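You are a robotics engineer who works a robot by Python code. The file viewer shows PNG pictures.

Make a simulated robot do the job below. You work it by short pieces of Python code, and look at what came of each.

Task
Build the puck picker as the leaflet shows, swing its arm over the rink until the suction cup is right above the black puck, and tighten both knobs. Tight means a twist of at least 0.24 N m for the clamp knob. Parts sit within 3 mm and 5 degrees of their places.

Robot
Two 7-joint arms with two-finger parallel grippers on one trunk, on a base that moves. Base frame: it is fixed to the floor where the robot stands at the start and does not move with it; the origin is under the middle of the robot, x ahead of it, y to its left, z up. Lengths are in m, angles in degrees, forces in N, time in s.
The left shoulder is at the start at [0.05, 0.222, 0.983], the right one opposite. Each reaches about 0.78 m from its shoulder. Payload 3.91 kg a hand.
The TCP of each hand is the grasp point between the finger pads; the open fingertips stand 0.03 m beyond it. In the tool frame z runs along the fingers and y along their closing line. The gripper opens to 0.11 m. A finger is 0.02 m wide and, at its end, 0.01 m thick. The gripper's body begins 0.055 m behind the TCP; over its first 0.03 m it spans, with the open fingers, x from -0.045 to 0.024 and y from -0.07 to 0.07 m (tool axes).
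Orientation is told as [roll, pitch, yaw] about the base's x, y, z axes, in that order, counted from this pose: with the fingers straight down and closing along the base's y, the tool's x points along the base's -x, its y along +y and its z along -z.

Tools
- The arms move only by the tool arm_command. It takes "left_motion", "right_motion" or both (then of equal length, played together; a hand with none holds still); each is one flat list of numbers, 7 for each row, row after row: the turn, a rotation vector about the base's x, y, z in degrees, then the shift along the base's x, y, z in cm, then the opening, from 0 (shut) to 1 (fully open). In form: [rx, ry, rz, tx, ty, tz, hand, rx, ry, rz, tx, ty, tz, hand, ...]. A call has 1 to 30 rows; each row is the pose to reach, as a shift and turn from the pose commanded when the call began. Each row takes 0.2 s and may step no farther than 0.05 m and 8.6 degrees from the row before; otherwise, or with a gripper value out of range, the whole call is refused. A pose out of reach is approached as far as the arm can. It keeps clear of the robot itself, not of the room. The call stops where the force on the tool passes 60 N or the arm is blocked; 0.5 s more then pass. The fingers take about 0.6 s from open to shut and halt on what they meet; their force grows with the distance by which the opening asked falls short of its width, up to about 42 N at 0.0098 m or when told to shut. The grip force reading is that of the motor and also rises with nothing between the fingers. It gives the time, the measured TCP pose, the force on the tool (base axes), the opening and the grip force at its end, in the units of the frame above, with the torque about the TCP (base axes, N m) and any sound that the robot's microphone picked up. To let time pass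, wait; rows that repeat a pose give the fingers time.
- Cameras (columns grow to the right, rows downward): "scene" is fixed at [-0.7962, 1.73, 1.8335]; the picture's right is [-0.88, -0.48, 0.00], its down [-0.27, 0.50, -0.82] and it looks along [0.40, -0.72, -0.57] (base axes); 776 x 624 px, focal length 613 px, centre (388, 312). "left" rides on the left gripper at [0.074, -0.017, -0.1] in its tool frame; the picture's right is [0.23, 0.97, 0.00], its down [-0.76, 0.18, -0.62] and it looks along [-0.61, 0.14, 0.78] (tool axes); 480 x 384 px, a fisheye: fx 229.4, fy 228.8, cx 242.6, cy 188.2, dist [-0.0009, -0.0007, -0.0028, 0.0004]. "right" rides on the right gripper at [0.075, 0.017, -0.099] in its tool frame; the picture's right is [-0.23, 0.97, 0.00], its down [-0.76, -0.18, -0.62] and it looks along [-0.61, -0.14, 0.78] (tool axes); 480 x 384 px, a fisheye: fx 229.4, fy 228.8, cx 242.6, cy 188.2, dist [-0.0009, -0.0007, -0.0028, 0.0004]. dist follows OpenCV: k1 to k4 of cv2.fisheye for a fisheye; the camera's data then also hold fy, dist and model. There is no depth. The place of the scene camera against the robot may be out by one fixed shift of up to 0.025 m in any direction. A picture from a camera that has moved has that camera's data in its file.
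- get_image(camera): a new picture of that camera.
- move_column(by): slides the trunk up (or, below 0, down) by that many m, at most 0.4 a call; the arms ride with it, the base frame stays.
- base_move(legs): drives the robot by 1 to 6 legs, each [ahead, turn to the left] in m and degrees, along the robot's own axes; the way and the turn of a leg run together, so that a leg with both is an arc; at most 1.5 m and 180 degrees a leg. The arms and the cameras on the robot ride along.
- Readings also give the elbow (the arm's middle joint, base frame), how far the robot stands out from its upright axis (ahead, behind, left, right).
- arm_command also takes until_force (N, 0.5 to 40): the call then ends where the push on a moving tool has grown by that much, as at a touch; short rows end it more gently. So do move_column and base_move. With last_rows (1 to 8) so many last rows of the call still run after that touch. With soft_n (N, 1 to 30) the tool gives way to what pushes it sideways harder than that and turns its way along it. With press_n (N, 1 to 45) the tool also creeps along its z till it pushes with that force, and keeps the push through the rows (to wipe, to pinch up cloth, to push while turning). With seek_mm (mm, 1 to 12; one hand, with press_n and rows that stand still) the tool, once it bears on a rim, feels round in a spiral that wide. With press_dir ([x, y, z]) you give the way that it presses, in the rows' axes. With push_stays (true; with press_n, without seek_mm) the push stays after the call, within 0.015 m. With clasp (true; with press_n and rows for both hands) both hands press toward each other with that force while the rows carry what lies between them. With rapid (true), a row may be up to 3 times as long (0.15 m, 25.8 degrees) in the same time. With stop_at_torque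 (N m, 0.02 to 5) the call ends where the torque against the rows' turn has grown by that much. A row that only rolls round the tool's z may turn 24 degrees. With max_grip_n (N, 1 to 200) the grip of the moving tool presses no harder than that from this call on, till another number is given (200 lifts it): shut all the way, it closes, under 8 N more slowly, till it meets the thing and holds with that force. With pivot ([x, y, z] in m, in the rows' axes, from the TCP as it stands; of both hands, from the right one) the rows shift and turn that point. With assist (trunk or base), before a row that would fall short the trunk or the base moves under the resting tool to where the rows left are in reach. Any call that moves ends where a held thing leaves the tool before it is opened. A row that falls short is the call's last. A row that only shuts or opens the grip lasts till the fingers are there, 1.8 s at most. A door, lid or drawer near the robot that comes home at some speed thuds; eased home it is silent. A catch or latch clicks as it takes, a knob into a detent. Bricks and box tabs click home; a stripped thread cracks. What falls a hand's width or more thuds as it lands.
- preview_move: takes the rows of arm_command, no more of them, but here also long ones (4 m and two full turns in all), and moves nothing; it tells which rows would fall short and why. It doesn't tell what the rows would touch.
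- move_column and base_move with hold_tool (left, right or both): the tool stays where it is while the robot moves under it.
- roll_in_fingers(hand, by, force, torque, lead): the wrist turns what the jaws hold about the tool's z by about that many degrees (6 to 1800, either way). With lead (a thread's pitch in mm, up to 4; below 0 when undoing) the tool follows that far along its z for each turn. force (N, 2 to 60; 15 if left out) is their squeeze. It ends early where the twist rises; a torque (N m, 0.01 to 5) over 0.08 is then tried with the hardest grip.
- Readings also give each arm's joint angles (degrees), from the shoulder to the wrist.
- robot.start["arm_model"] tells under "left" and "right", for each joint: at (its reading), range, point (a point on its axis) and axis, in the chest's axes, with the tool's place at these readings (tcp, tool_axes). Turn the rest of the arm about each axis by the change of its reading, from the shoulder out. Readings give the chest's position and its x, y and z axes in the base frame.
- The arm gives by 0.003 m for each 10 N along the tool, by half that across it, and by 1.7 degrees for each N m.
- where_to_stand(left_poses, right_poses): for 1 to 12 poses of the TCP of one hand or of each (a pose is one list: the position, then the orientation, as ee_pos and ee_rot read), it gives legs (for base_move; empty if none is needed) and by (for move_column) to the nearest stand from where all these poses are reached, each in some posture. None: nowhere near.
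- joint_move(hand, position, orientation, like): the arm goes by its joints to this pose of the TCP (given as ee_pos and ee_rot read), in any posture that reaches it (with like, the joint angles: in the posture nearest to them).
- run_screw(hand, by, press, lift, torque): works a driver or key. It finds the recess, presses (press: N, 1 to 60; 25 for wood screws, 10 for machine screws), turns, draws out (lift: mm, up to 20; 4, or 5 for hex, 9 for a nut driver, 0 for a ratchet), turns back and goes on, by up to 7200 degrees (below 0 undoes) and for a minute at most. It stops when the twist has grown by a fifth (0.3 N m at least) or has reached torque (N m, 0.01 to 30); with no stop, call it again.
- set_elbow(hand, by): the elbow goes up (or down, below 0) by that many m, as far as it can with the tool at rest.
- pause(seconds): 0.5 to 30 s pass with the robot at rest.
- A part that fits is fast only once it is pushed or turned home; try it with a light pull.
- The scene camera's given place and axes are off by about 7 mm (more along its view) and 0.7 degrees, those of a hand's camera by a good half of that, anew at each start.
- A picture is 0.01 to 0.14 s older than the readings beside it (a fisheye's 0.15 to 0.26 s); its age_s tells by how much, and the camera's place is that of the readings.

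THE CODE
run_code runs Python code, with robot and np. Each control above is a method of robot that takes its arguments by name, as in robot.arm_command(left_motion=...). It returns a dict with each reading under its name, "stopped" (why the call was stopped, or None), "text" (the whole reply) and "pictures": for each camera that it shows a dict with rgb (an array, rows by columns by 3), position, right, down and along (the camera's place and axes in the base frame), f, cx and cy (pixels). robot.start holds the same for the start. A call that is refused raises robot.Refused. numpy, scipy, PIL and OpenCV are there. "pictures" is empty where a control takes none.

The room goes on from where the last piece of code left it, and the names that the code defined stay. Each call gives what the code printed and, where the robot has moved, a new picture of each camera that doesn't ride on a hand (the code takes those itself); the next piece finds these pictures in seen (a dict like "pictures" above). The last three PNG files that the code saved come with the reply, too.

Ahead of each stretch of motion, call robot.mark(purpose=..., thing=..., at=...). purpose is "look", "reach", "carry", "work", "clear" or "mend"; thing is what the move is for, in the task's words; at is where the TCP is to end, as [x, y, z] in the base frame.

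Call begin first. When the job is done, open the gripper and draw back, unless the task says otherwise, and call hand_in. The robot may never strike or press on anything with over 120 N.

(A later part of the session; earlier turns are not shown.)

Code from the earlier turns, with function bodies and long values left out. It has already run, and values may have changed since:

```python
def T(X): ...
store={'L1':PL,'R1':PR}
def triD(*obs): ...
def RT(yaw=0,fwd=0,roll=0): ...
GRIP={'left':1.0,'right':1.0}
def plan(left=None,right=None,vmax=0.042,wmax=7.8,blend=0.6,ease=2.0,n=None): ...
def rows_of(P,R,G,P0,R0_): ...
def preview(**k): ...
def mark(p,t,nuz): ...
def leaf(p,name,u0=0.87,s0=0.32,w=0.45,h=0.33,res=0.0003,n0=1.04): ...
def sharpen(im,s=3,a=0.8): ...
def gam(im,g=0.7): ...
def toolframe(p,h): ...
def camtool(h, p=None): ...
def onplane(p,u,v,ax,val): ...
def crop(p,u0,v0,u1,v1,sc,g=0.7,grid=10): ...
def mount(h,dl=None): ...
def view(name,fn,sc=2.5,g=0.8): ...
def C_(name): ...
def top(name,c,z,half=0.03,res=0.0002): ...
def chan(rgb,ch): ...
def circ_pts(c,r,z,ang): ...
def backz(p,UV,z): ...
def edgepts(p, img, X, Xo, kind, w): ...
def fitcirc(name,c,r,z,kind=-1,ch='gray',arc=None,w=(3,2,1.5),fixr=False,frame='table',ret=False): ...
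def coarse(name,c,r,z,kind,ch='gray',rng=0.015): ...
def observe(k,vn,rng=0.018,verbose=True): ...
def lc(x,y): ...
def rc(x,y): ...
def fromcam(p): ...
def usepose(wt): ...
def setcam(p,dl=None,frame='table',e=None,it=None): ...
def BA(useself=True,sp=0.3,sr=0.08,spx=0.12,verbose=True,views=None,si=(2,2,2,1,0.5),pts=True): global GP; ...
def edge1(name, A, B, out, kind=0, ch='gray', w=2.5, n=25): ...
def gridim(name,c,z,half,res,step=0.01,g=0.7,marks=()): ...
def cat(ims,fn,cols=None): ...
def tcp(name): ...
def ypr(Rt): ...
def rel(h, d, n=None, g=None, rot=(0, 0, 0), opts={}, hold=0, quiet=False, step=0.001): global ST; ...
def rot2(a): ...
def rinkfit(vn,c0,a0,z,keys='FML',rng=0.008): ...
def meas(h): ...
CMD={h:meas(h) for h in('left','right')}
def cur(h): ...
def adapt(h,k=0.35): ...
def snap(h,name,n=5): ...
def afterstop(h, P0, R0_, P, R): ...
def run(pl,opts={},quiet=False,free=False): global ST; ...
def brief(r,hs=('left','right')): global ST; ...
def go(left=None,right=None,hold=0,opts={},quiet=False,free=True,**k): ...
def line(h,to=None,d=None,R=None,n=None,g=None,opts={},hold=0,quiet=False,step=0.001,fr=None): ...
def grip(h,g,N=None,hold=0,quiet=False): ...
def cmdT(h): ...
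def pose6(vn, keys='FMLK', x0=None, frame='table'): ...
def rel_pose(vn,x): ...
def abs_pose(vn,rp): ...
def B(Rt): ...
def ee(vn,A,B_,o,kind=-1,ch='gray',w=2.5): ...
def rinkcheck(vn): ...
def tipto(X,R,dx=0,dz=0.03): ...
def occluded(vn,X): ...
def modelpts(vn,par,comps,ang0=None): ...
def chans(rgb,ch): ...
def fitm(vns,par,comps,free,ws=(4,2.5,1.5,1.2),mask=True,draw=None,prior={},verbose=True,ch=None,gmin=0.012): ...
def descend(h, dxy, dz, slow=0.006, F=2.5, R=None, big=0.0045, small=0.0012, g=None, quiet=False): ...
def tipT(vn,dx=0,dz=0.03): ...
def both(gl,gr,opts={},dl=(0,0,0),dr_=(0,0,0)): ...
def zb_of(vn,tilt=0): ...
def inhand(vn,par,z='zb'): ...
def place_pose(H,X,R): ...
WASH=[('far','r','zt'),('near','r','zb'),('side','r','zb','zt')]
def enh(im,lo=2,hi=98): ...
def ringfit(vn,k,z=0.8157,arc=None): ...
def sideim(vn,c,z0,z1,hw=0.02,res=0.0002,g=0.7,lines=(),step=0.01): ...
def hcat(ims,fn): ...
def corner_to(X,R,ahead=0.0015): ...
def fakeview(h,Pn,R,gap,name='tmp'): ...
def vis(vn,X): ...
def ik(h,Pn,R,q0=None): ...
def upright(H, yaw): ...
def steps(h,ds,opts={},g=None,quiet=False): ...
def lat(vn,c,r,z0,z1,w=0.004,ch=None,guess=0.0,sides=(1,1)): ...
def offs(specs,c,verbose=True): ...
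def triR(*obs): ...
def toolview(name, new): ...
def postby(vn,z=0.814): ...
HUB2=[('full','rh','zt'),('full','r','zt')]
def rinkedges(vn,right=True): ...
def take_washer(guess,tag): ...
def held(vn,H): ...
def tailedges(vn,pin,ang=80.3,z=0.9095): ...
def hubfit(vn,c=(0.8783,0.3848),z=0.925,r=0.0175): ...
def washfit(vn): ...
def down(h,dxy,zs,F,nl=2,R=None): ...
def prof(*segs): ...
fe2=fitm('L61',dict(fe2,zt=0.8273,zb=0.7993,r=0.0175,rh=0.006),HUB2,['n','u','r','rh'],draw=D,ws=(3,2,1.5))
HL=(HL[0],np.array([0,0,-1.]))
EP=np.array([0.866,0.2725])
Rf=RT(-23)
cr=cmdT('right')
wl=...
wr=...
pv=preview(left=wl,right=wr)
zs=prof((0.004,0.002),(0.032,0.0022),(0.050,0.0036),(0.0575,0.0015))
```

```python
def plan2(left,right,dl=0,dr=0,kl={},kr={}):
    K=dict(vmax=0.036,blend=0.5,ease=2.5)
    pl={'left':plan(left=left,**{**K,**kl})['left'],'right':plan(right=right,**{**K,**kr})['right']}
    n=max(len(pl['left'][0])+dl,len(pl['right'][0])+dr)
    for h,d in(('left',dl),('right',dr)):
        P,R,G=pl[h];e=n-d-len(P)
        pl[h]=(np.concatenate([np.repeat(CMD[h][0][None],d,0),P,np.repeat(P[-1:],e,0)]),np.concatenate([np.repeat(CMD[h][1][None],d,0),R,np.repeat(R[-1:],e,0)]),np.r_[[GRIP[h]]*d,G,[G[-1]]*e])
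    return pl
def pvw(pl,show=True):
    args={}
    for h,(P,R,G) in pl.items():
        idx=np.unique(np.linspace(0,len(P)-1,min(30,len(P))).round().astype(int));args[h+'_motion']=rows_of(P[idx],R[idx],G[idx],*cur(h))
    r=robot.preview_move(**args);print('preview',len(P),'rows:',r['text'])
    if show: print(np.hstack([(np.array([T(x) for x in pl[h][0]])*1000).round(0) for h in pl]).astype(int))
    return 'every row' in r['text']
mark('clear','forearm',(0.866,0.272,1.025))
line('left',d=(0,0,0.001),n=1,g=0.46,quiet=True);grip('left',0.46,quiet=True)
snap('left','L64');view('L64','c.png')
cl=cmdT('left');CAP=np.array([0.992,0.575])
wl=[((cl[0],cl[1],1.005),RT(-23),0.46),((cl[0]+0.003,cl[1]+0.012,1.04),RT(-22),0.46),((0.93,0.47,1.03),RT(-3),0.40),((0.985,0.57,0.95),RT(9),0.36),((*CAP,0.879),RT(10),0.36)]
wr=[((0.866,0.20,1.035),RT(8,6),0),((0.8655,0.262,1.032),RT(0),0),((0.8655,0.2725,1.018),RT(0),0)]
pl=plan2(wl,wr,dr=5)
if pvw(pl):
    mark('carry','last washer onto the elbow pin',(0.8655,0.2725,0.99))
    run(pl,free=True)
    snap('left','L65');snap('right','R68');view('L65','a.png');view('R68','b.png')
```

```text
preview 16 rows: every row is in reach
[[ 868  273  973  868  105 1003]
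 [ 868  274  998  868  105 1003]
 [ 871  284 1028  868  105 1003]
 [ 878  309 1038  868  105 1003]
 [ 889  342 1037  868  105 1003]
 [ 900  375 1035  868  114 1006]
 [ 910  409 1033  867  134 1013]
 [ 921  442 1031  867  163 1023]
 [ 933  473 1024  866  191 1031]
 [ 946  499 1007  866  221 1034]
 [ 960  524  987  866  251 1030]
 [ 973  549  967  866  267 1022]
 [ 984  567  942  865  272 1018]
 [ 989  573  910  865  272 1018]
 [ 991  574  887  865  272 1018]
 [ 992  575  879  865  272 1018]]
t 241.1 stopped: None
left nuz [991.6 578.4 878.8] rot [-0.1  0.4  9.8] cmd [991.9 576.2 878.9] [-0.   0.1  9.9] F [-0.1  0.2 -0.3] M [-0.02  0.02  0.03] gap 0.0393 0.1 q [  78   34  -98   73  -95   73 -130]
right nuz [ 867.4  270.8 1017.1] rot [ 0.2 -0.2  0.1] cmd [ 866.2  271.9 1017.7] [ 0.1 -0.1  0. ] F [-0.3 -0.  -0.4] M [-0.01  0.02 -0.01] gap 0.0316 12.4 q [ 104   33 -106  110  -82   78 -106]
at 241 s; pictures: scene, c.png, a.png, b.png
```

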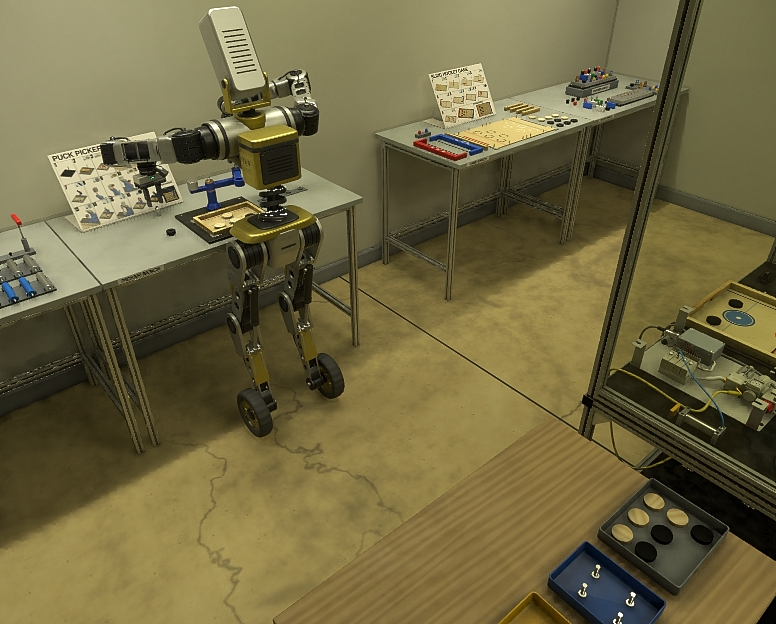

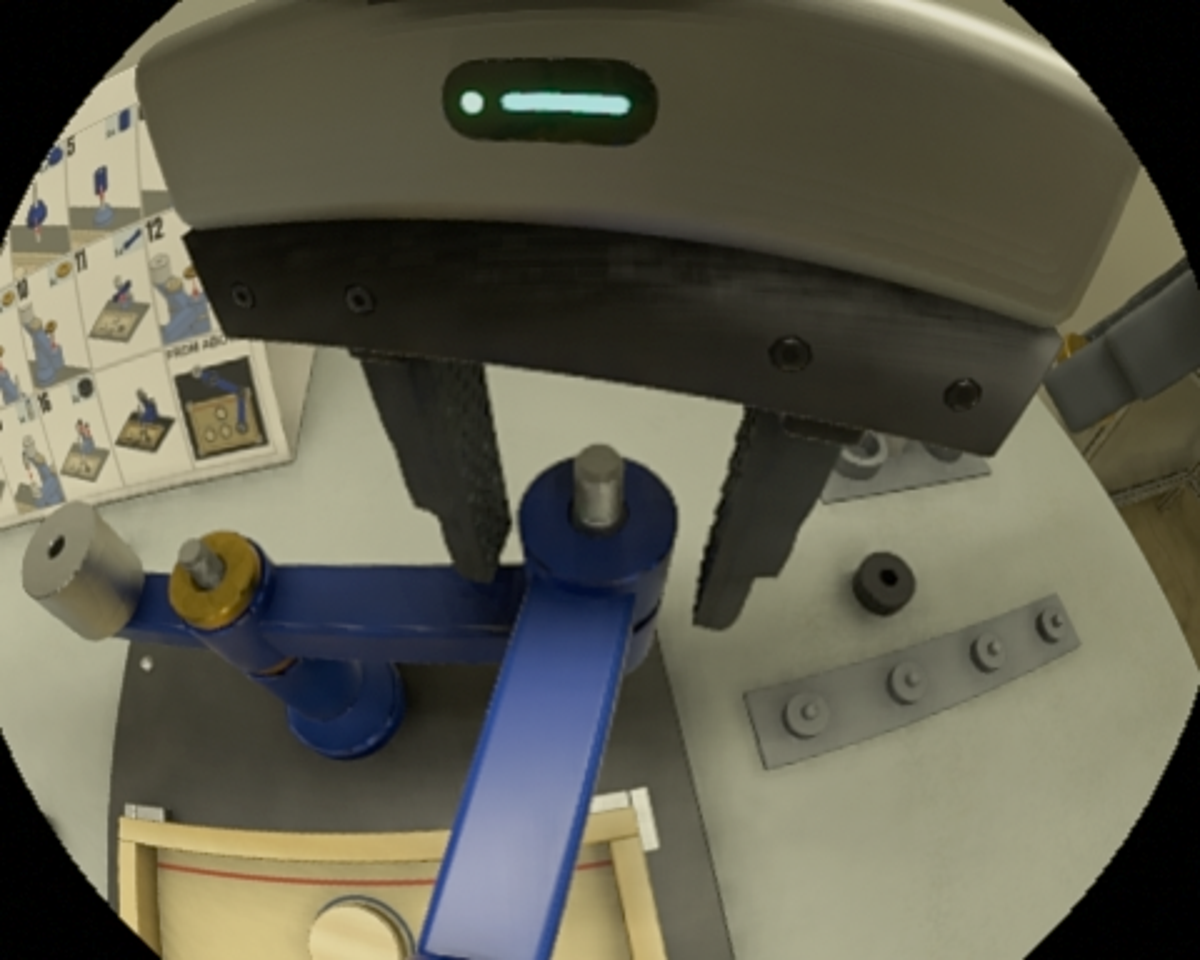

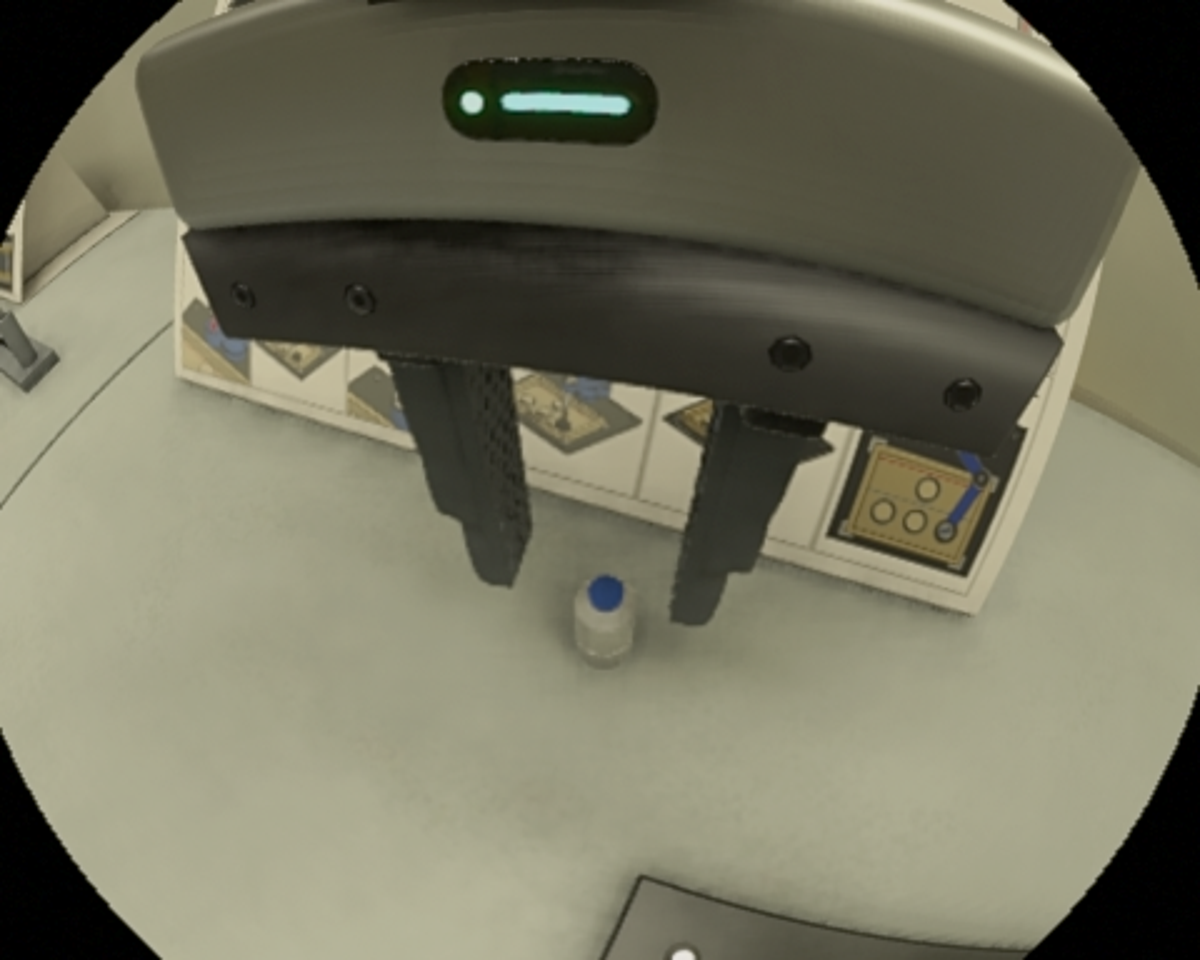

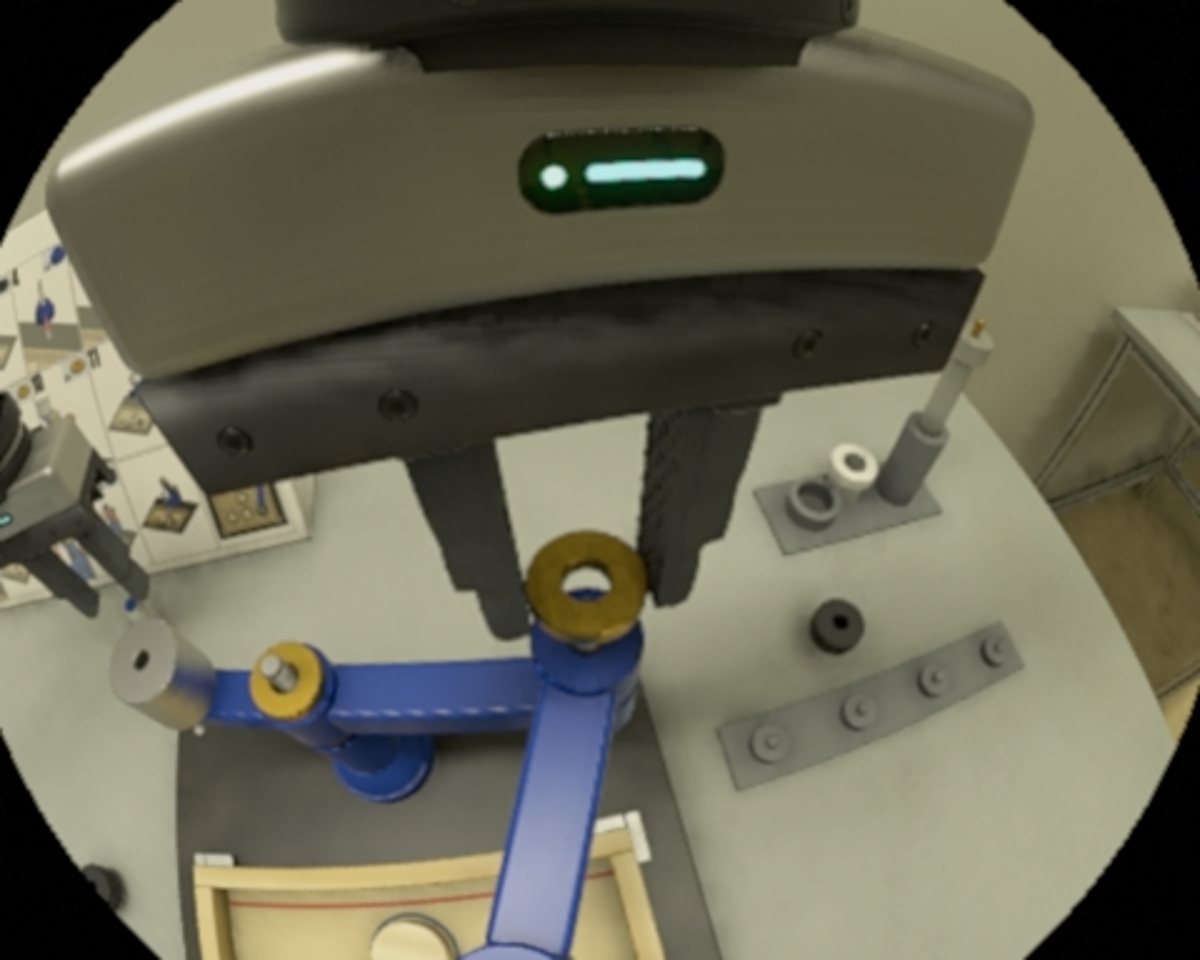

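```python
wa=washfit('R68');print(tipT('R68'))
wb=fitm('W4b',dict(n=0.8418,u=0.176,r=0.016,zt=0.8155,zb=0.8125),WASH,['n','u','r'],ch='yel',ws=(5,3,2,1.5));inhand('W4b',wb)
D=[]
h=fitm('R68',dict(n=0.865,u=0.2725,r=0.0173,zt=0.961),[('full','r','zt')],['n','u','r'],ws=(3,2,1.5),draw=D)
fitm('L64',dict(n=0.865,u=0.2725,r=0.0173,zt=0.961),[('full','r','zt')],['n','u','r'],ws=(3,2,1.5),draw=D)
for v in('L64','R68'): fitm(v,dict(n=0.881,u=0.387,r=0.016,zt=0.932,zb=0.9285),WASH,['n','u','r'],ch='yel',ws=(4,2,1.5))
cat([gridim('R68',EP,0.961,0.025,0.0001,0.005),gridim('R68',EP,0.980,0.025,0.0001,0.005),gridim('L64',EP,0.980,0.025,0.0001,0.005)]+D,'a.png',3)
cat([sideim('L65',CAP,0.78,0.86,0.02,0.00012),gridim('L65',CAP,0.838,0.02,0.0001,0.005),gridim('L65',CAP,0.80,0.02,0.0001,0.005)],'b.png');print(tipT('L65'))
```

```text
['R68'] {'n': 867.28, 'u': 271.96, 'r': 16.3} med 0.12 n 35
[0.8675 0.2723 0.9882]
['W4b'] {'n': 843.27, 'u': 173.75, 'r': 16.11} med 0.18 n 40
in hand [-0.85 -0.75 28.53] axis [ 0.0034  0.0069 -1.    ]
['R68'] {'n': 866.16, 'u': 273.92, 'r': 18.09} med 0.22 n 42
['L64'] {'n': 865.28, 'u': 272.9, 'r': 17.35} med 0.2 n 47
['L64'] {'n': 881.64, 'u': 386.4, 'r': 16.46} med 0.2 n 58
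['R68'] {'n': 882.62, 'u': 388.57, 'r': 16.19} med 0.16 n 69
[0.9922 0.5785 0.8483]
at 241 s; pictures: a.png, b.png
```

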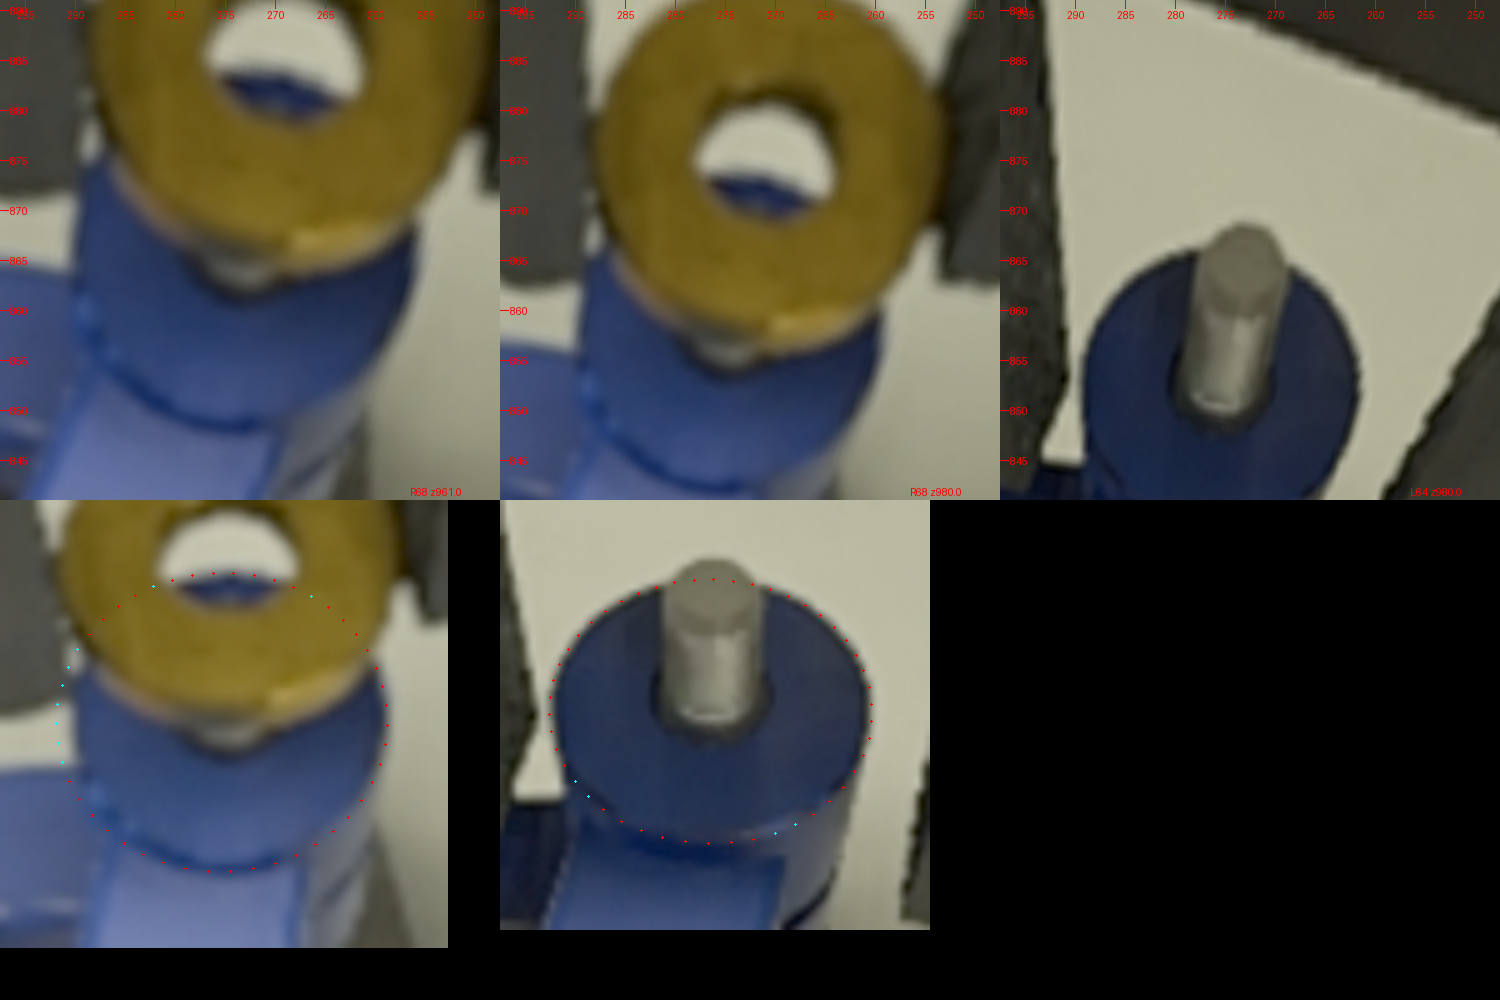

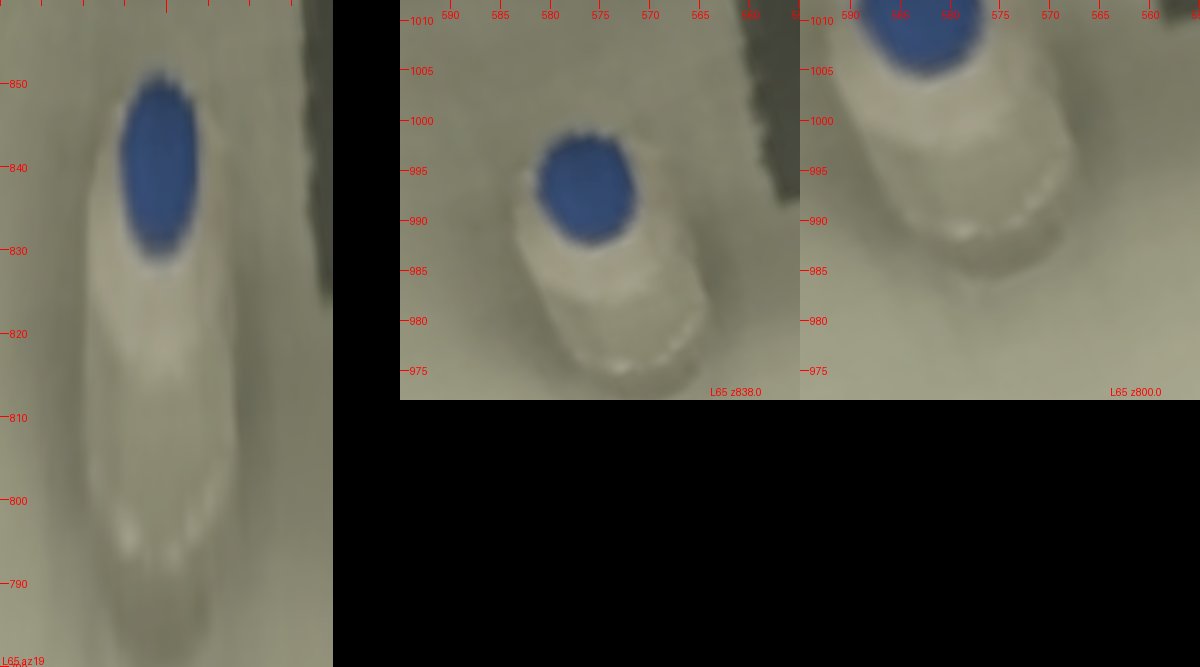

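```python
zs=prof((0.004,0.002),(0.022,0.0022),(0.030,0.0014));print(len(zs))
r=down('right',(-0.0017,0.0009),zs,4)
snap('right','R69');print(tipT('R69'))
crop(store['R69'],200,90,290,180,7,0.6,0).rotate(180).save('c.png')
```

```text
17
t 245.3 stopped: stopped in row 17 (right hand): the force on the tool changed by as much as was asked; the commanded pose now lies on the row's line, as far along as 
right nuz [864.4 273.1 988.4] rot [ 0.2 -0.2  0.1] cmd [864.5 272.8 988.4] [ 0.1 -0.1  0. ] F [-0.4  0.5  0.9] M [ 0.03 -0.02  0.  ] gap 0.0316 12.4 q [ 100   32 -108  110  -86   75 -104]
[0.8654 0.2734 0.9595]
at 245 s; pictures: scene, c.png
```

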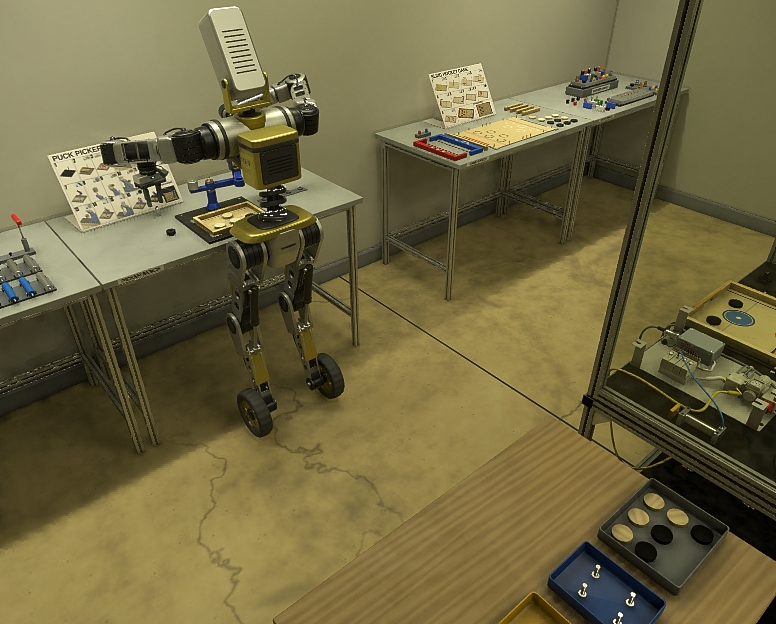

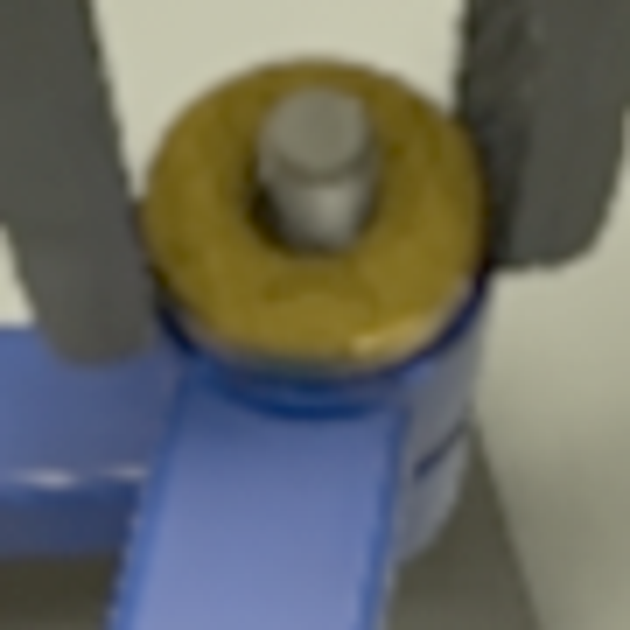

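```python
mark('clear','washer on the forearm',(0.865,0.273,1.025))
grip('right',0.40,quiet=True);snap('right','R70')
BU=np.array([0.9997,0.052]);RD=np.array([0.990,0.006])
cat([crop(store['R70'],200,90,290,180,5,0.6,0).rotate(180)]+[sideim('R66',BU,0.79,0.86,0.03,0.00015,lines=(-0.0175,0.0175)),gridim('R66',BU,0.8395,0.03,0.00013,0.005,marks=[(*BU,0.0175)]),gridim('R68',BU,0.8395,0.03,0.00013,0.005,marks=[(*BU,0.0175)])],'a.png')
cat([sideim(v,RD,0.79,0.98,0.03,0.0002,lines=(-0.0135,0.0135)) for v in('R66','R68','R70')],'b.png')
```

```text
at 246 s; pictures: scene, a.png, b.png
```

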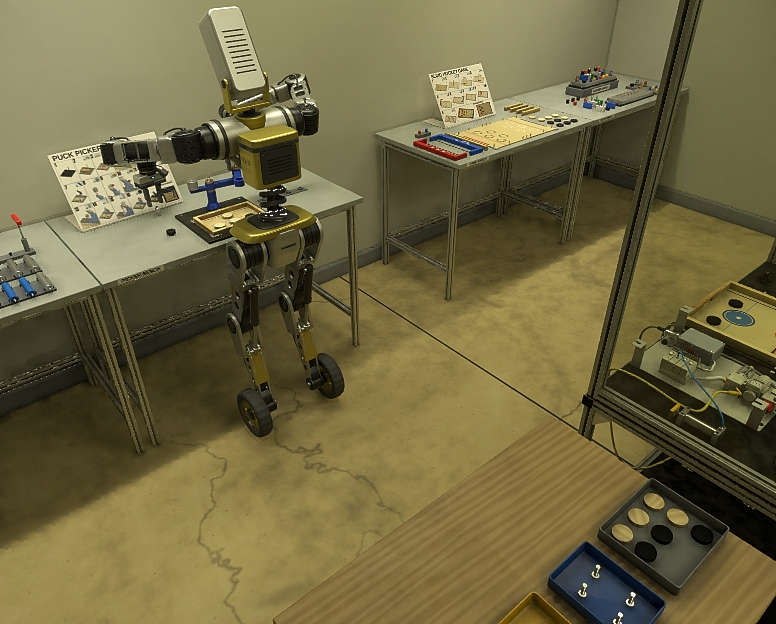

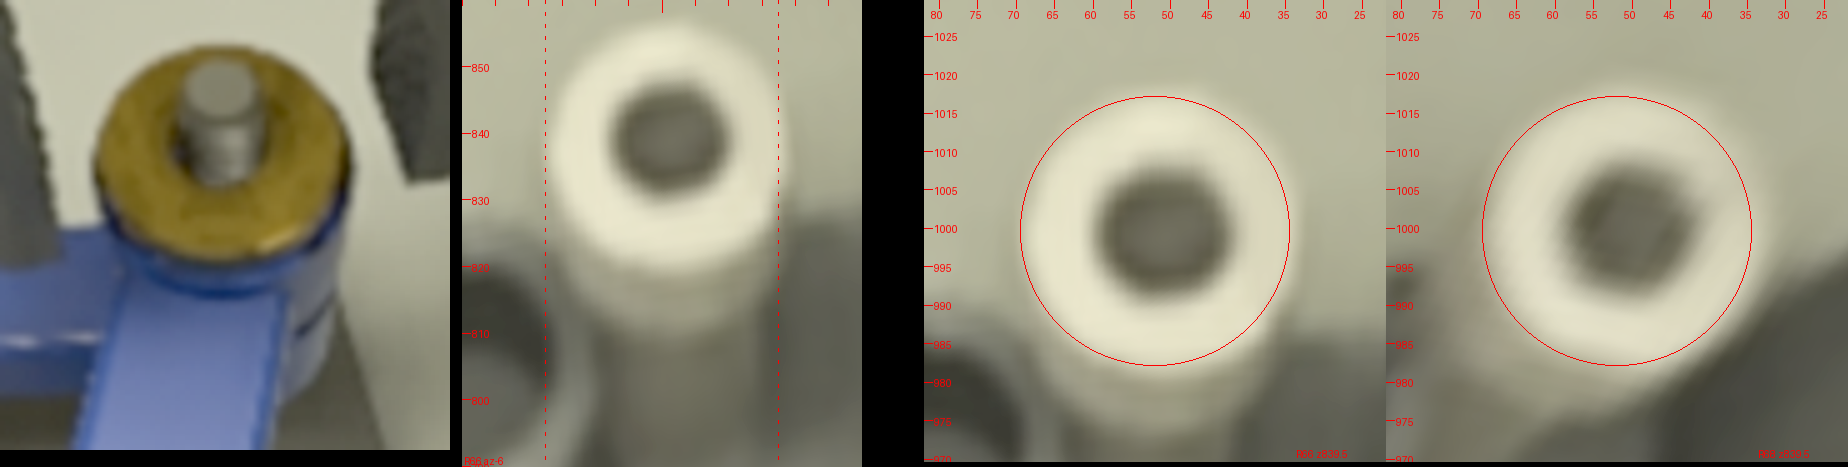

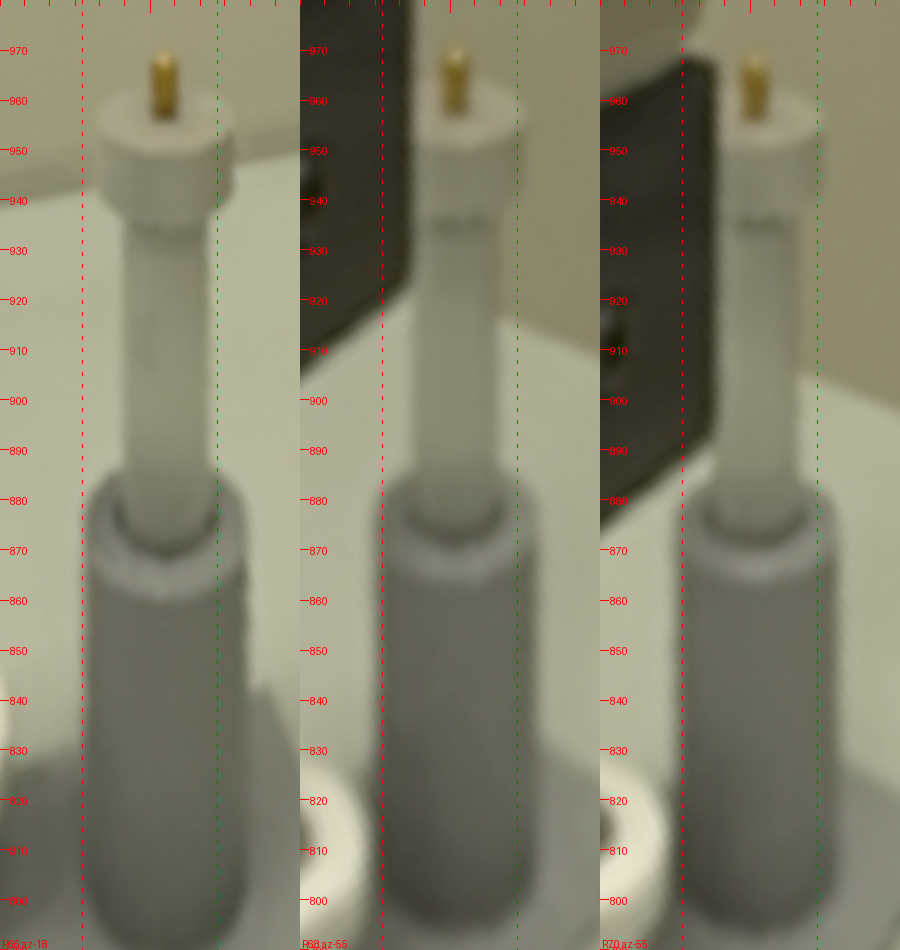

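```python
BU=np.array([0.9995,0.0508]);RD=np.array([0.990,0.003])
def tip2tcp(X,R): return np.array(X)-T(R@[0,0,0.03])
Rb=RT(-90,20);cr=cmdT('right')
wr=[((cr[0],cr[1],1.012),RT(0),0.40),((cr[0]+0.01,cr[1]-0.012,1.035),RT(-6),0.42),((0.95,0.165,1.01),RT(-55,12),0.5),(tip2tcp((*(BU+[0,0.02]),0.89),Rb),Rb,0.5),(tip2tcp((*BU,0.853),Rb),Rb,0.5)]
pl=plan(right=wr,vmax=0.036,blend=0.5,ease=2.5)
if pvw(pl):
    mark('reach','white bush',tip2tcp((*BU,0.834),Rb))
    run(pl,free=True);snap('right','R71');view('R71','a.png');print(tipT('R71'))
```

```text
preview 16 rows: every row is in reach
[[ 865  272  999]
 [ 870  266 1021]
 [ 881  252 1032]
 [ 893  238 1029]
 [ 904  223 1025]
 [ 916  209 1021]
 [ 927  194 1018]
 [ 939  180 1014]
 [ 950  164 1007]
 [ 961  147  990]
 [ 971  129  971]
 [ 982  111  951]
 [ 992   93  931]
 [ 999   76  908]
 [ 999   65  889]
 [1000   61  881]]
t 249.5 stopped: None
right nuz [998.1  59.1 881.3] rot [ -0.1 -19.8 -90. ] cmd [999.   60.4 881.2] [ -0.  -19.9 -90. ] F [-0.  -0.2 -0.1] M [ 0.   -0.03 -0.01] gap 0.0553 0.0 q [  88   34 -118   69  -97   74  -50]
[0.9999 0.0485 0.8541]
at 249 s; pictures: scene, a.png
```

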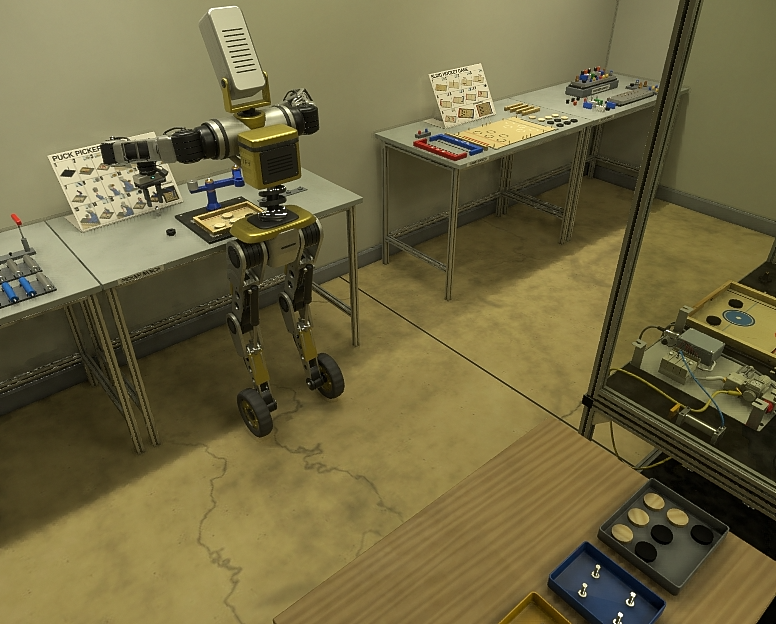

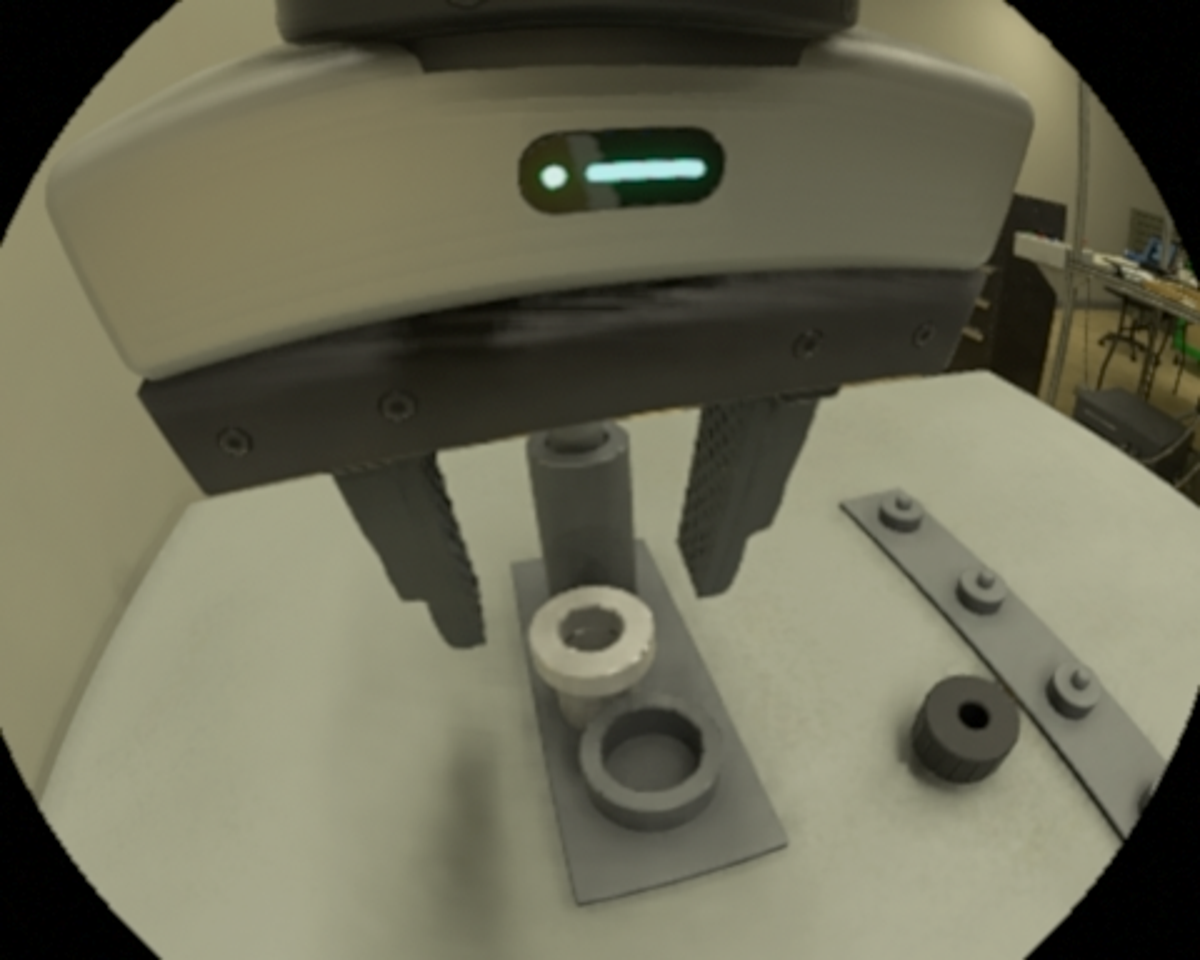

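```python
BSH=[('far','r','zt'),('near','r','zf'),('full','rh','zt')]
D=[];b=fitm('R71',dict(n=BU[0],u=BU[1],r=0.0175,rh=0.009,zt=0.8395,zf=0.831),BSH,['n','u','r','rh','zf'],draw=D,ws=(4,2,1.5))
b2=fitm(['R71','R66','R68'],dict(b),BSH,['n','u','r','rh','zf','zt'],draw=D,ws=(3,2,1.5))
cat([crop(store['R71'],200,45,290,165,6,0.7,0).rotate(180),sideim('R71',BU,0.79,0.86,0.03,0.00012,lines=(-0.0175,0.0175,-0.0125,0.0125))]+D,'b.png',3)
```

```text
['R71'] {'n': 999.52, 'u': 47.45, 'r': 17.95, 'rh': 9.18, 'zf': 830.4} med 0.12 n 99
['R71', 'R66', 'R68'] {'n': 999.57, 'u': 48.29, 'r': 17.85, 'rh': 9.07, 'zf': 831.2, 'zt': 840.23} med 0.36 n 249
at 249 s; pictures: b.png
```

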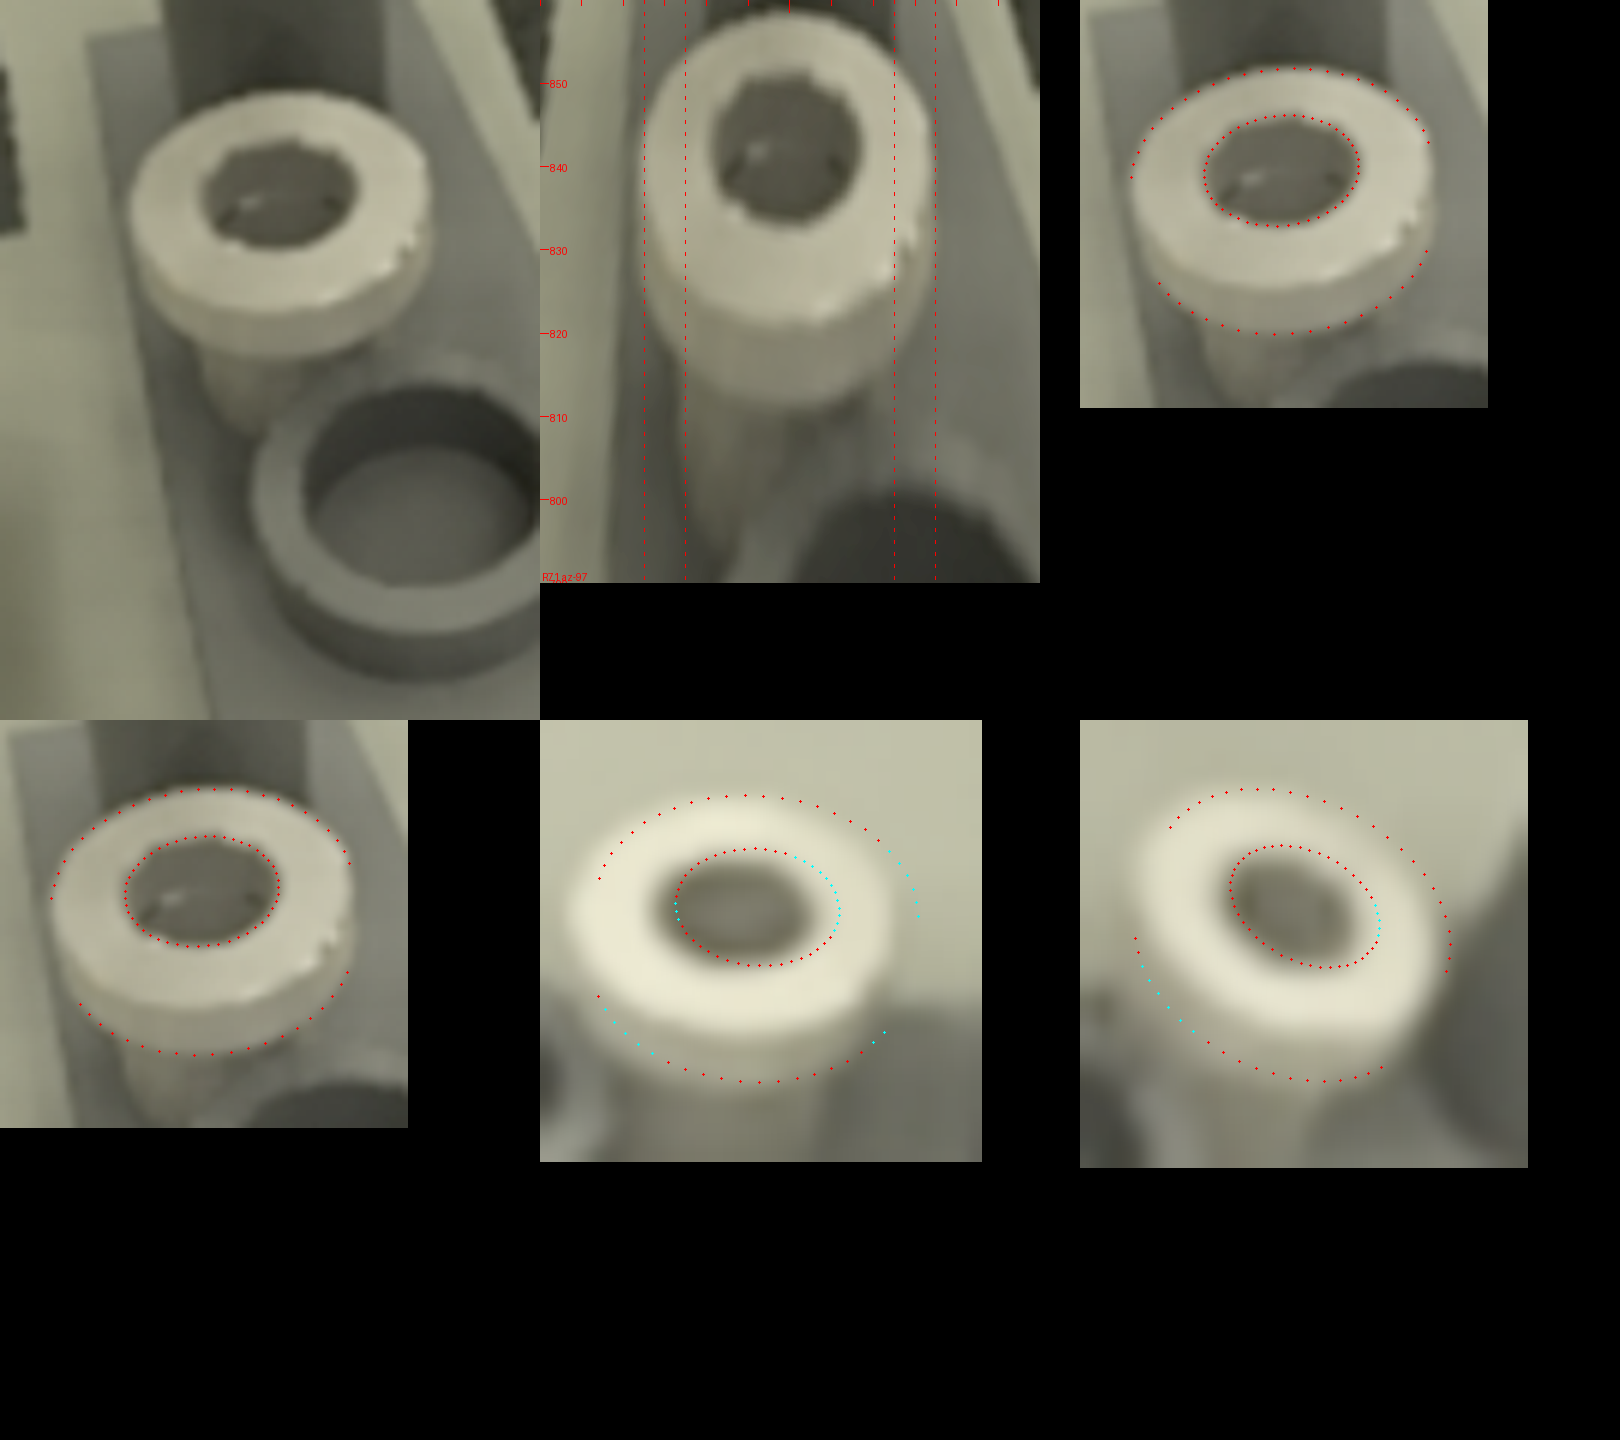

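```python
r=descend('right',(-0.0002,0.0005),0.0198,slow=0.004)
if not r['stopped']:
    snap('right','R72')
    r=grip('right',0,22);snap('right','R73');view('R73','a.png');print(tipT('R72'),tipT('R73'))
    D=[]
    for v in('R72','R73'): bb=fitm(v,dict(b2,zt=0.8405,zf=0.8315,u=0.049),BSH,['n','u','r','rh','zf'],draw=D,ws=(4,2,1.5))
    cat(D+[sideim('R73',(bb['n'],bb['u']),0.79,0.86,0.03,0.00012,lines=(-0.0175,0.0175,-0.0125,0.0125))],'b.png')
```

```text
t 251.5 stopped: None
right nuz [998.   61.7 862.2] rot [ -0.1 -19.8 -90. ] cmd [998.8  60.9 861.4] [ -0.  -19.9 -90. ] F [-0.4  0.8  1.2] M [0.   0.02 0.01] gap 0.0553 0.1 q [  86   32 -118   67  -98   72  -50]
t 252.7 stopped: None
right nuz [997.8  61.9 862.1] rot [ -0.1 -19.8 -89.9] cmd [998.8  60.9 861.4] [ -0.  -19.9 -90. ] F [0.5 0.5 0.7] M [ 0.   -0.03 -0.02] gap 0.035 18.8 q [  86   32 -118   67  -98   72  -50]
 > left_mean force [0.03, 0.04, 0.12]
 > right_mean force [0.01, -0.07, 0.06]
[0.9989 0.0519 0.8331] [0.9988 0.0521 0.833 ]
['R72'] {'n': 999.03, 'u': 51.87, 'r': 17.66, 'rh': 8.86, 'zf': 831.93} med 0.18 n 98
['R73'] {'n': 998.75, 'u': 50.55, 'r': 17.72, 'rh': 9.02, 'zf': 831.61} med 0.19 n 90
at 253 s; pictures: scene, a.png, b.png
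```

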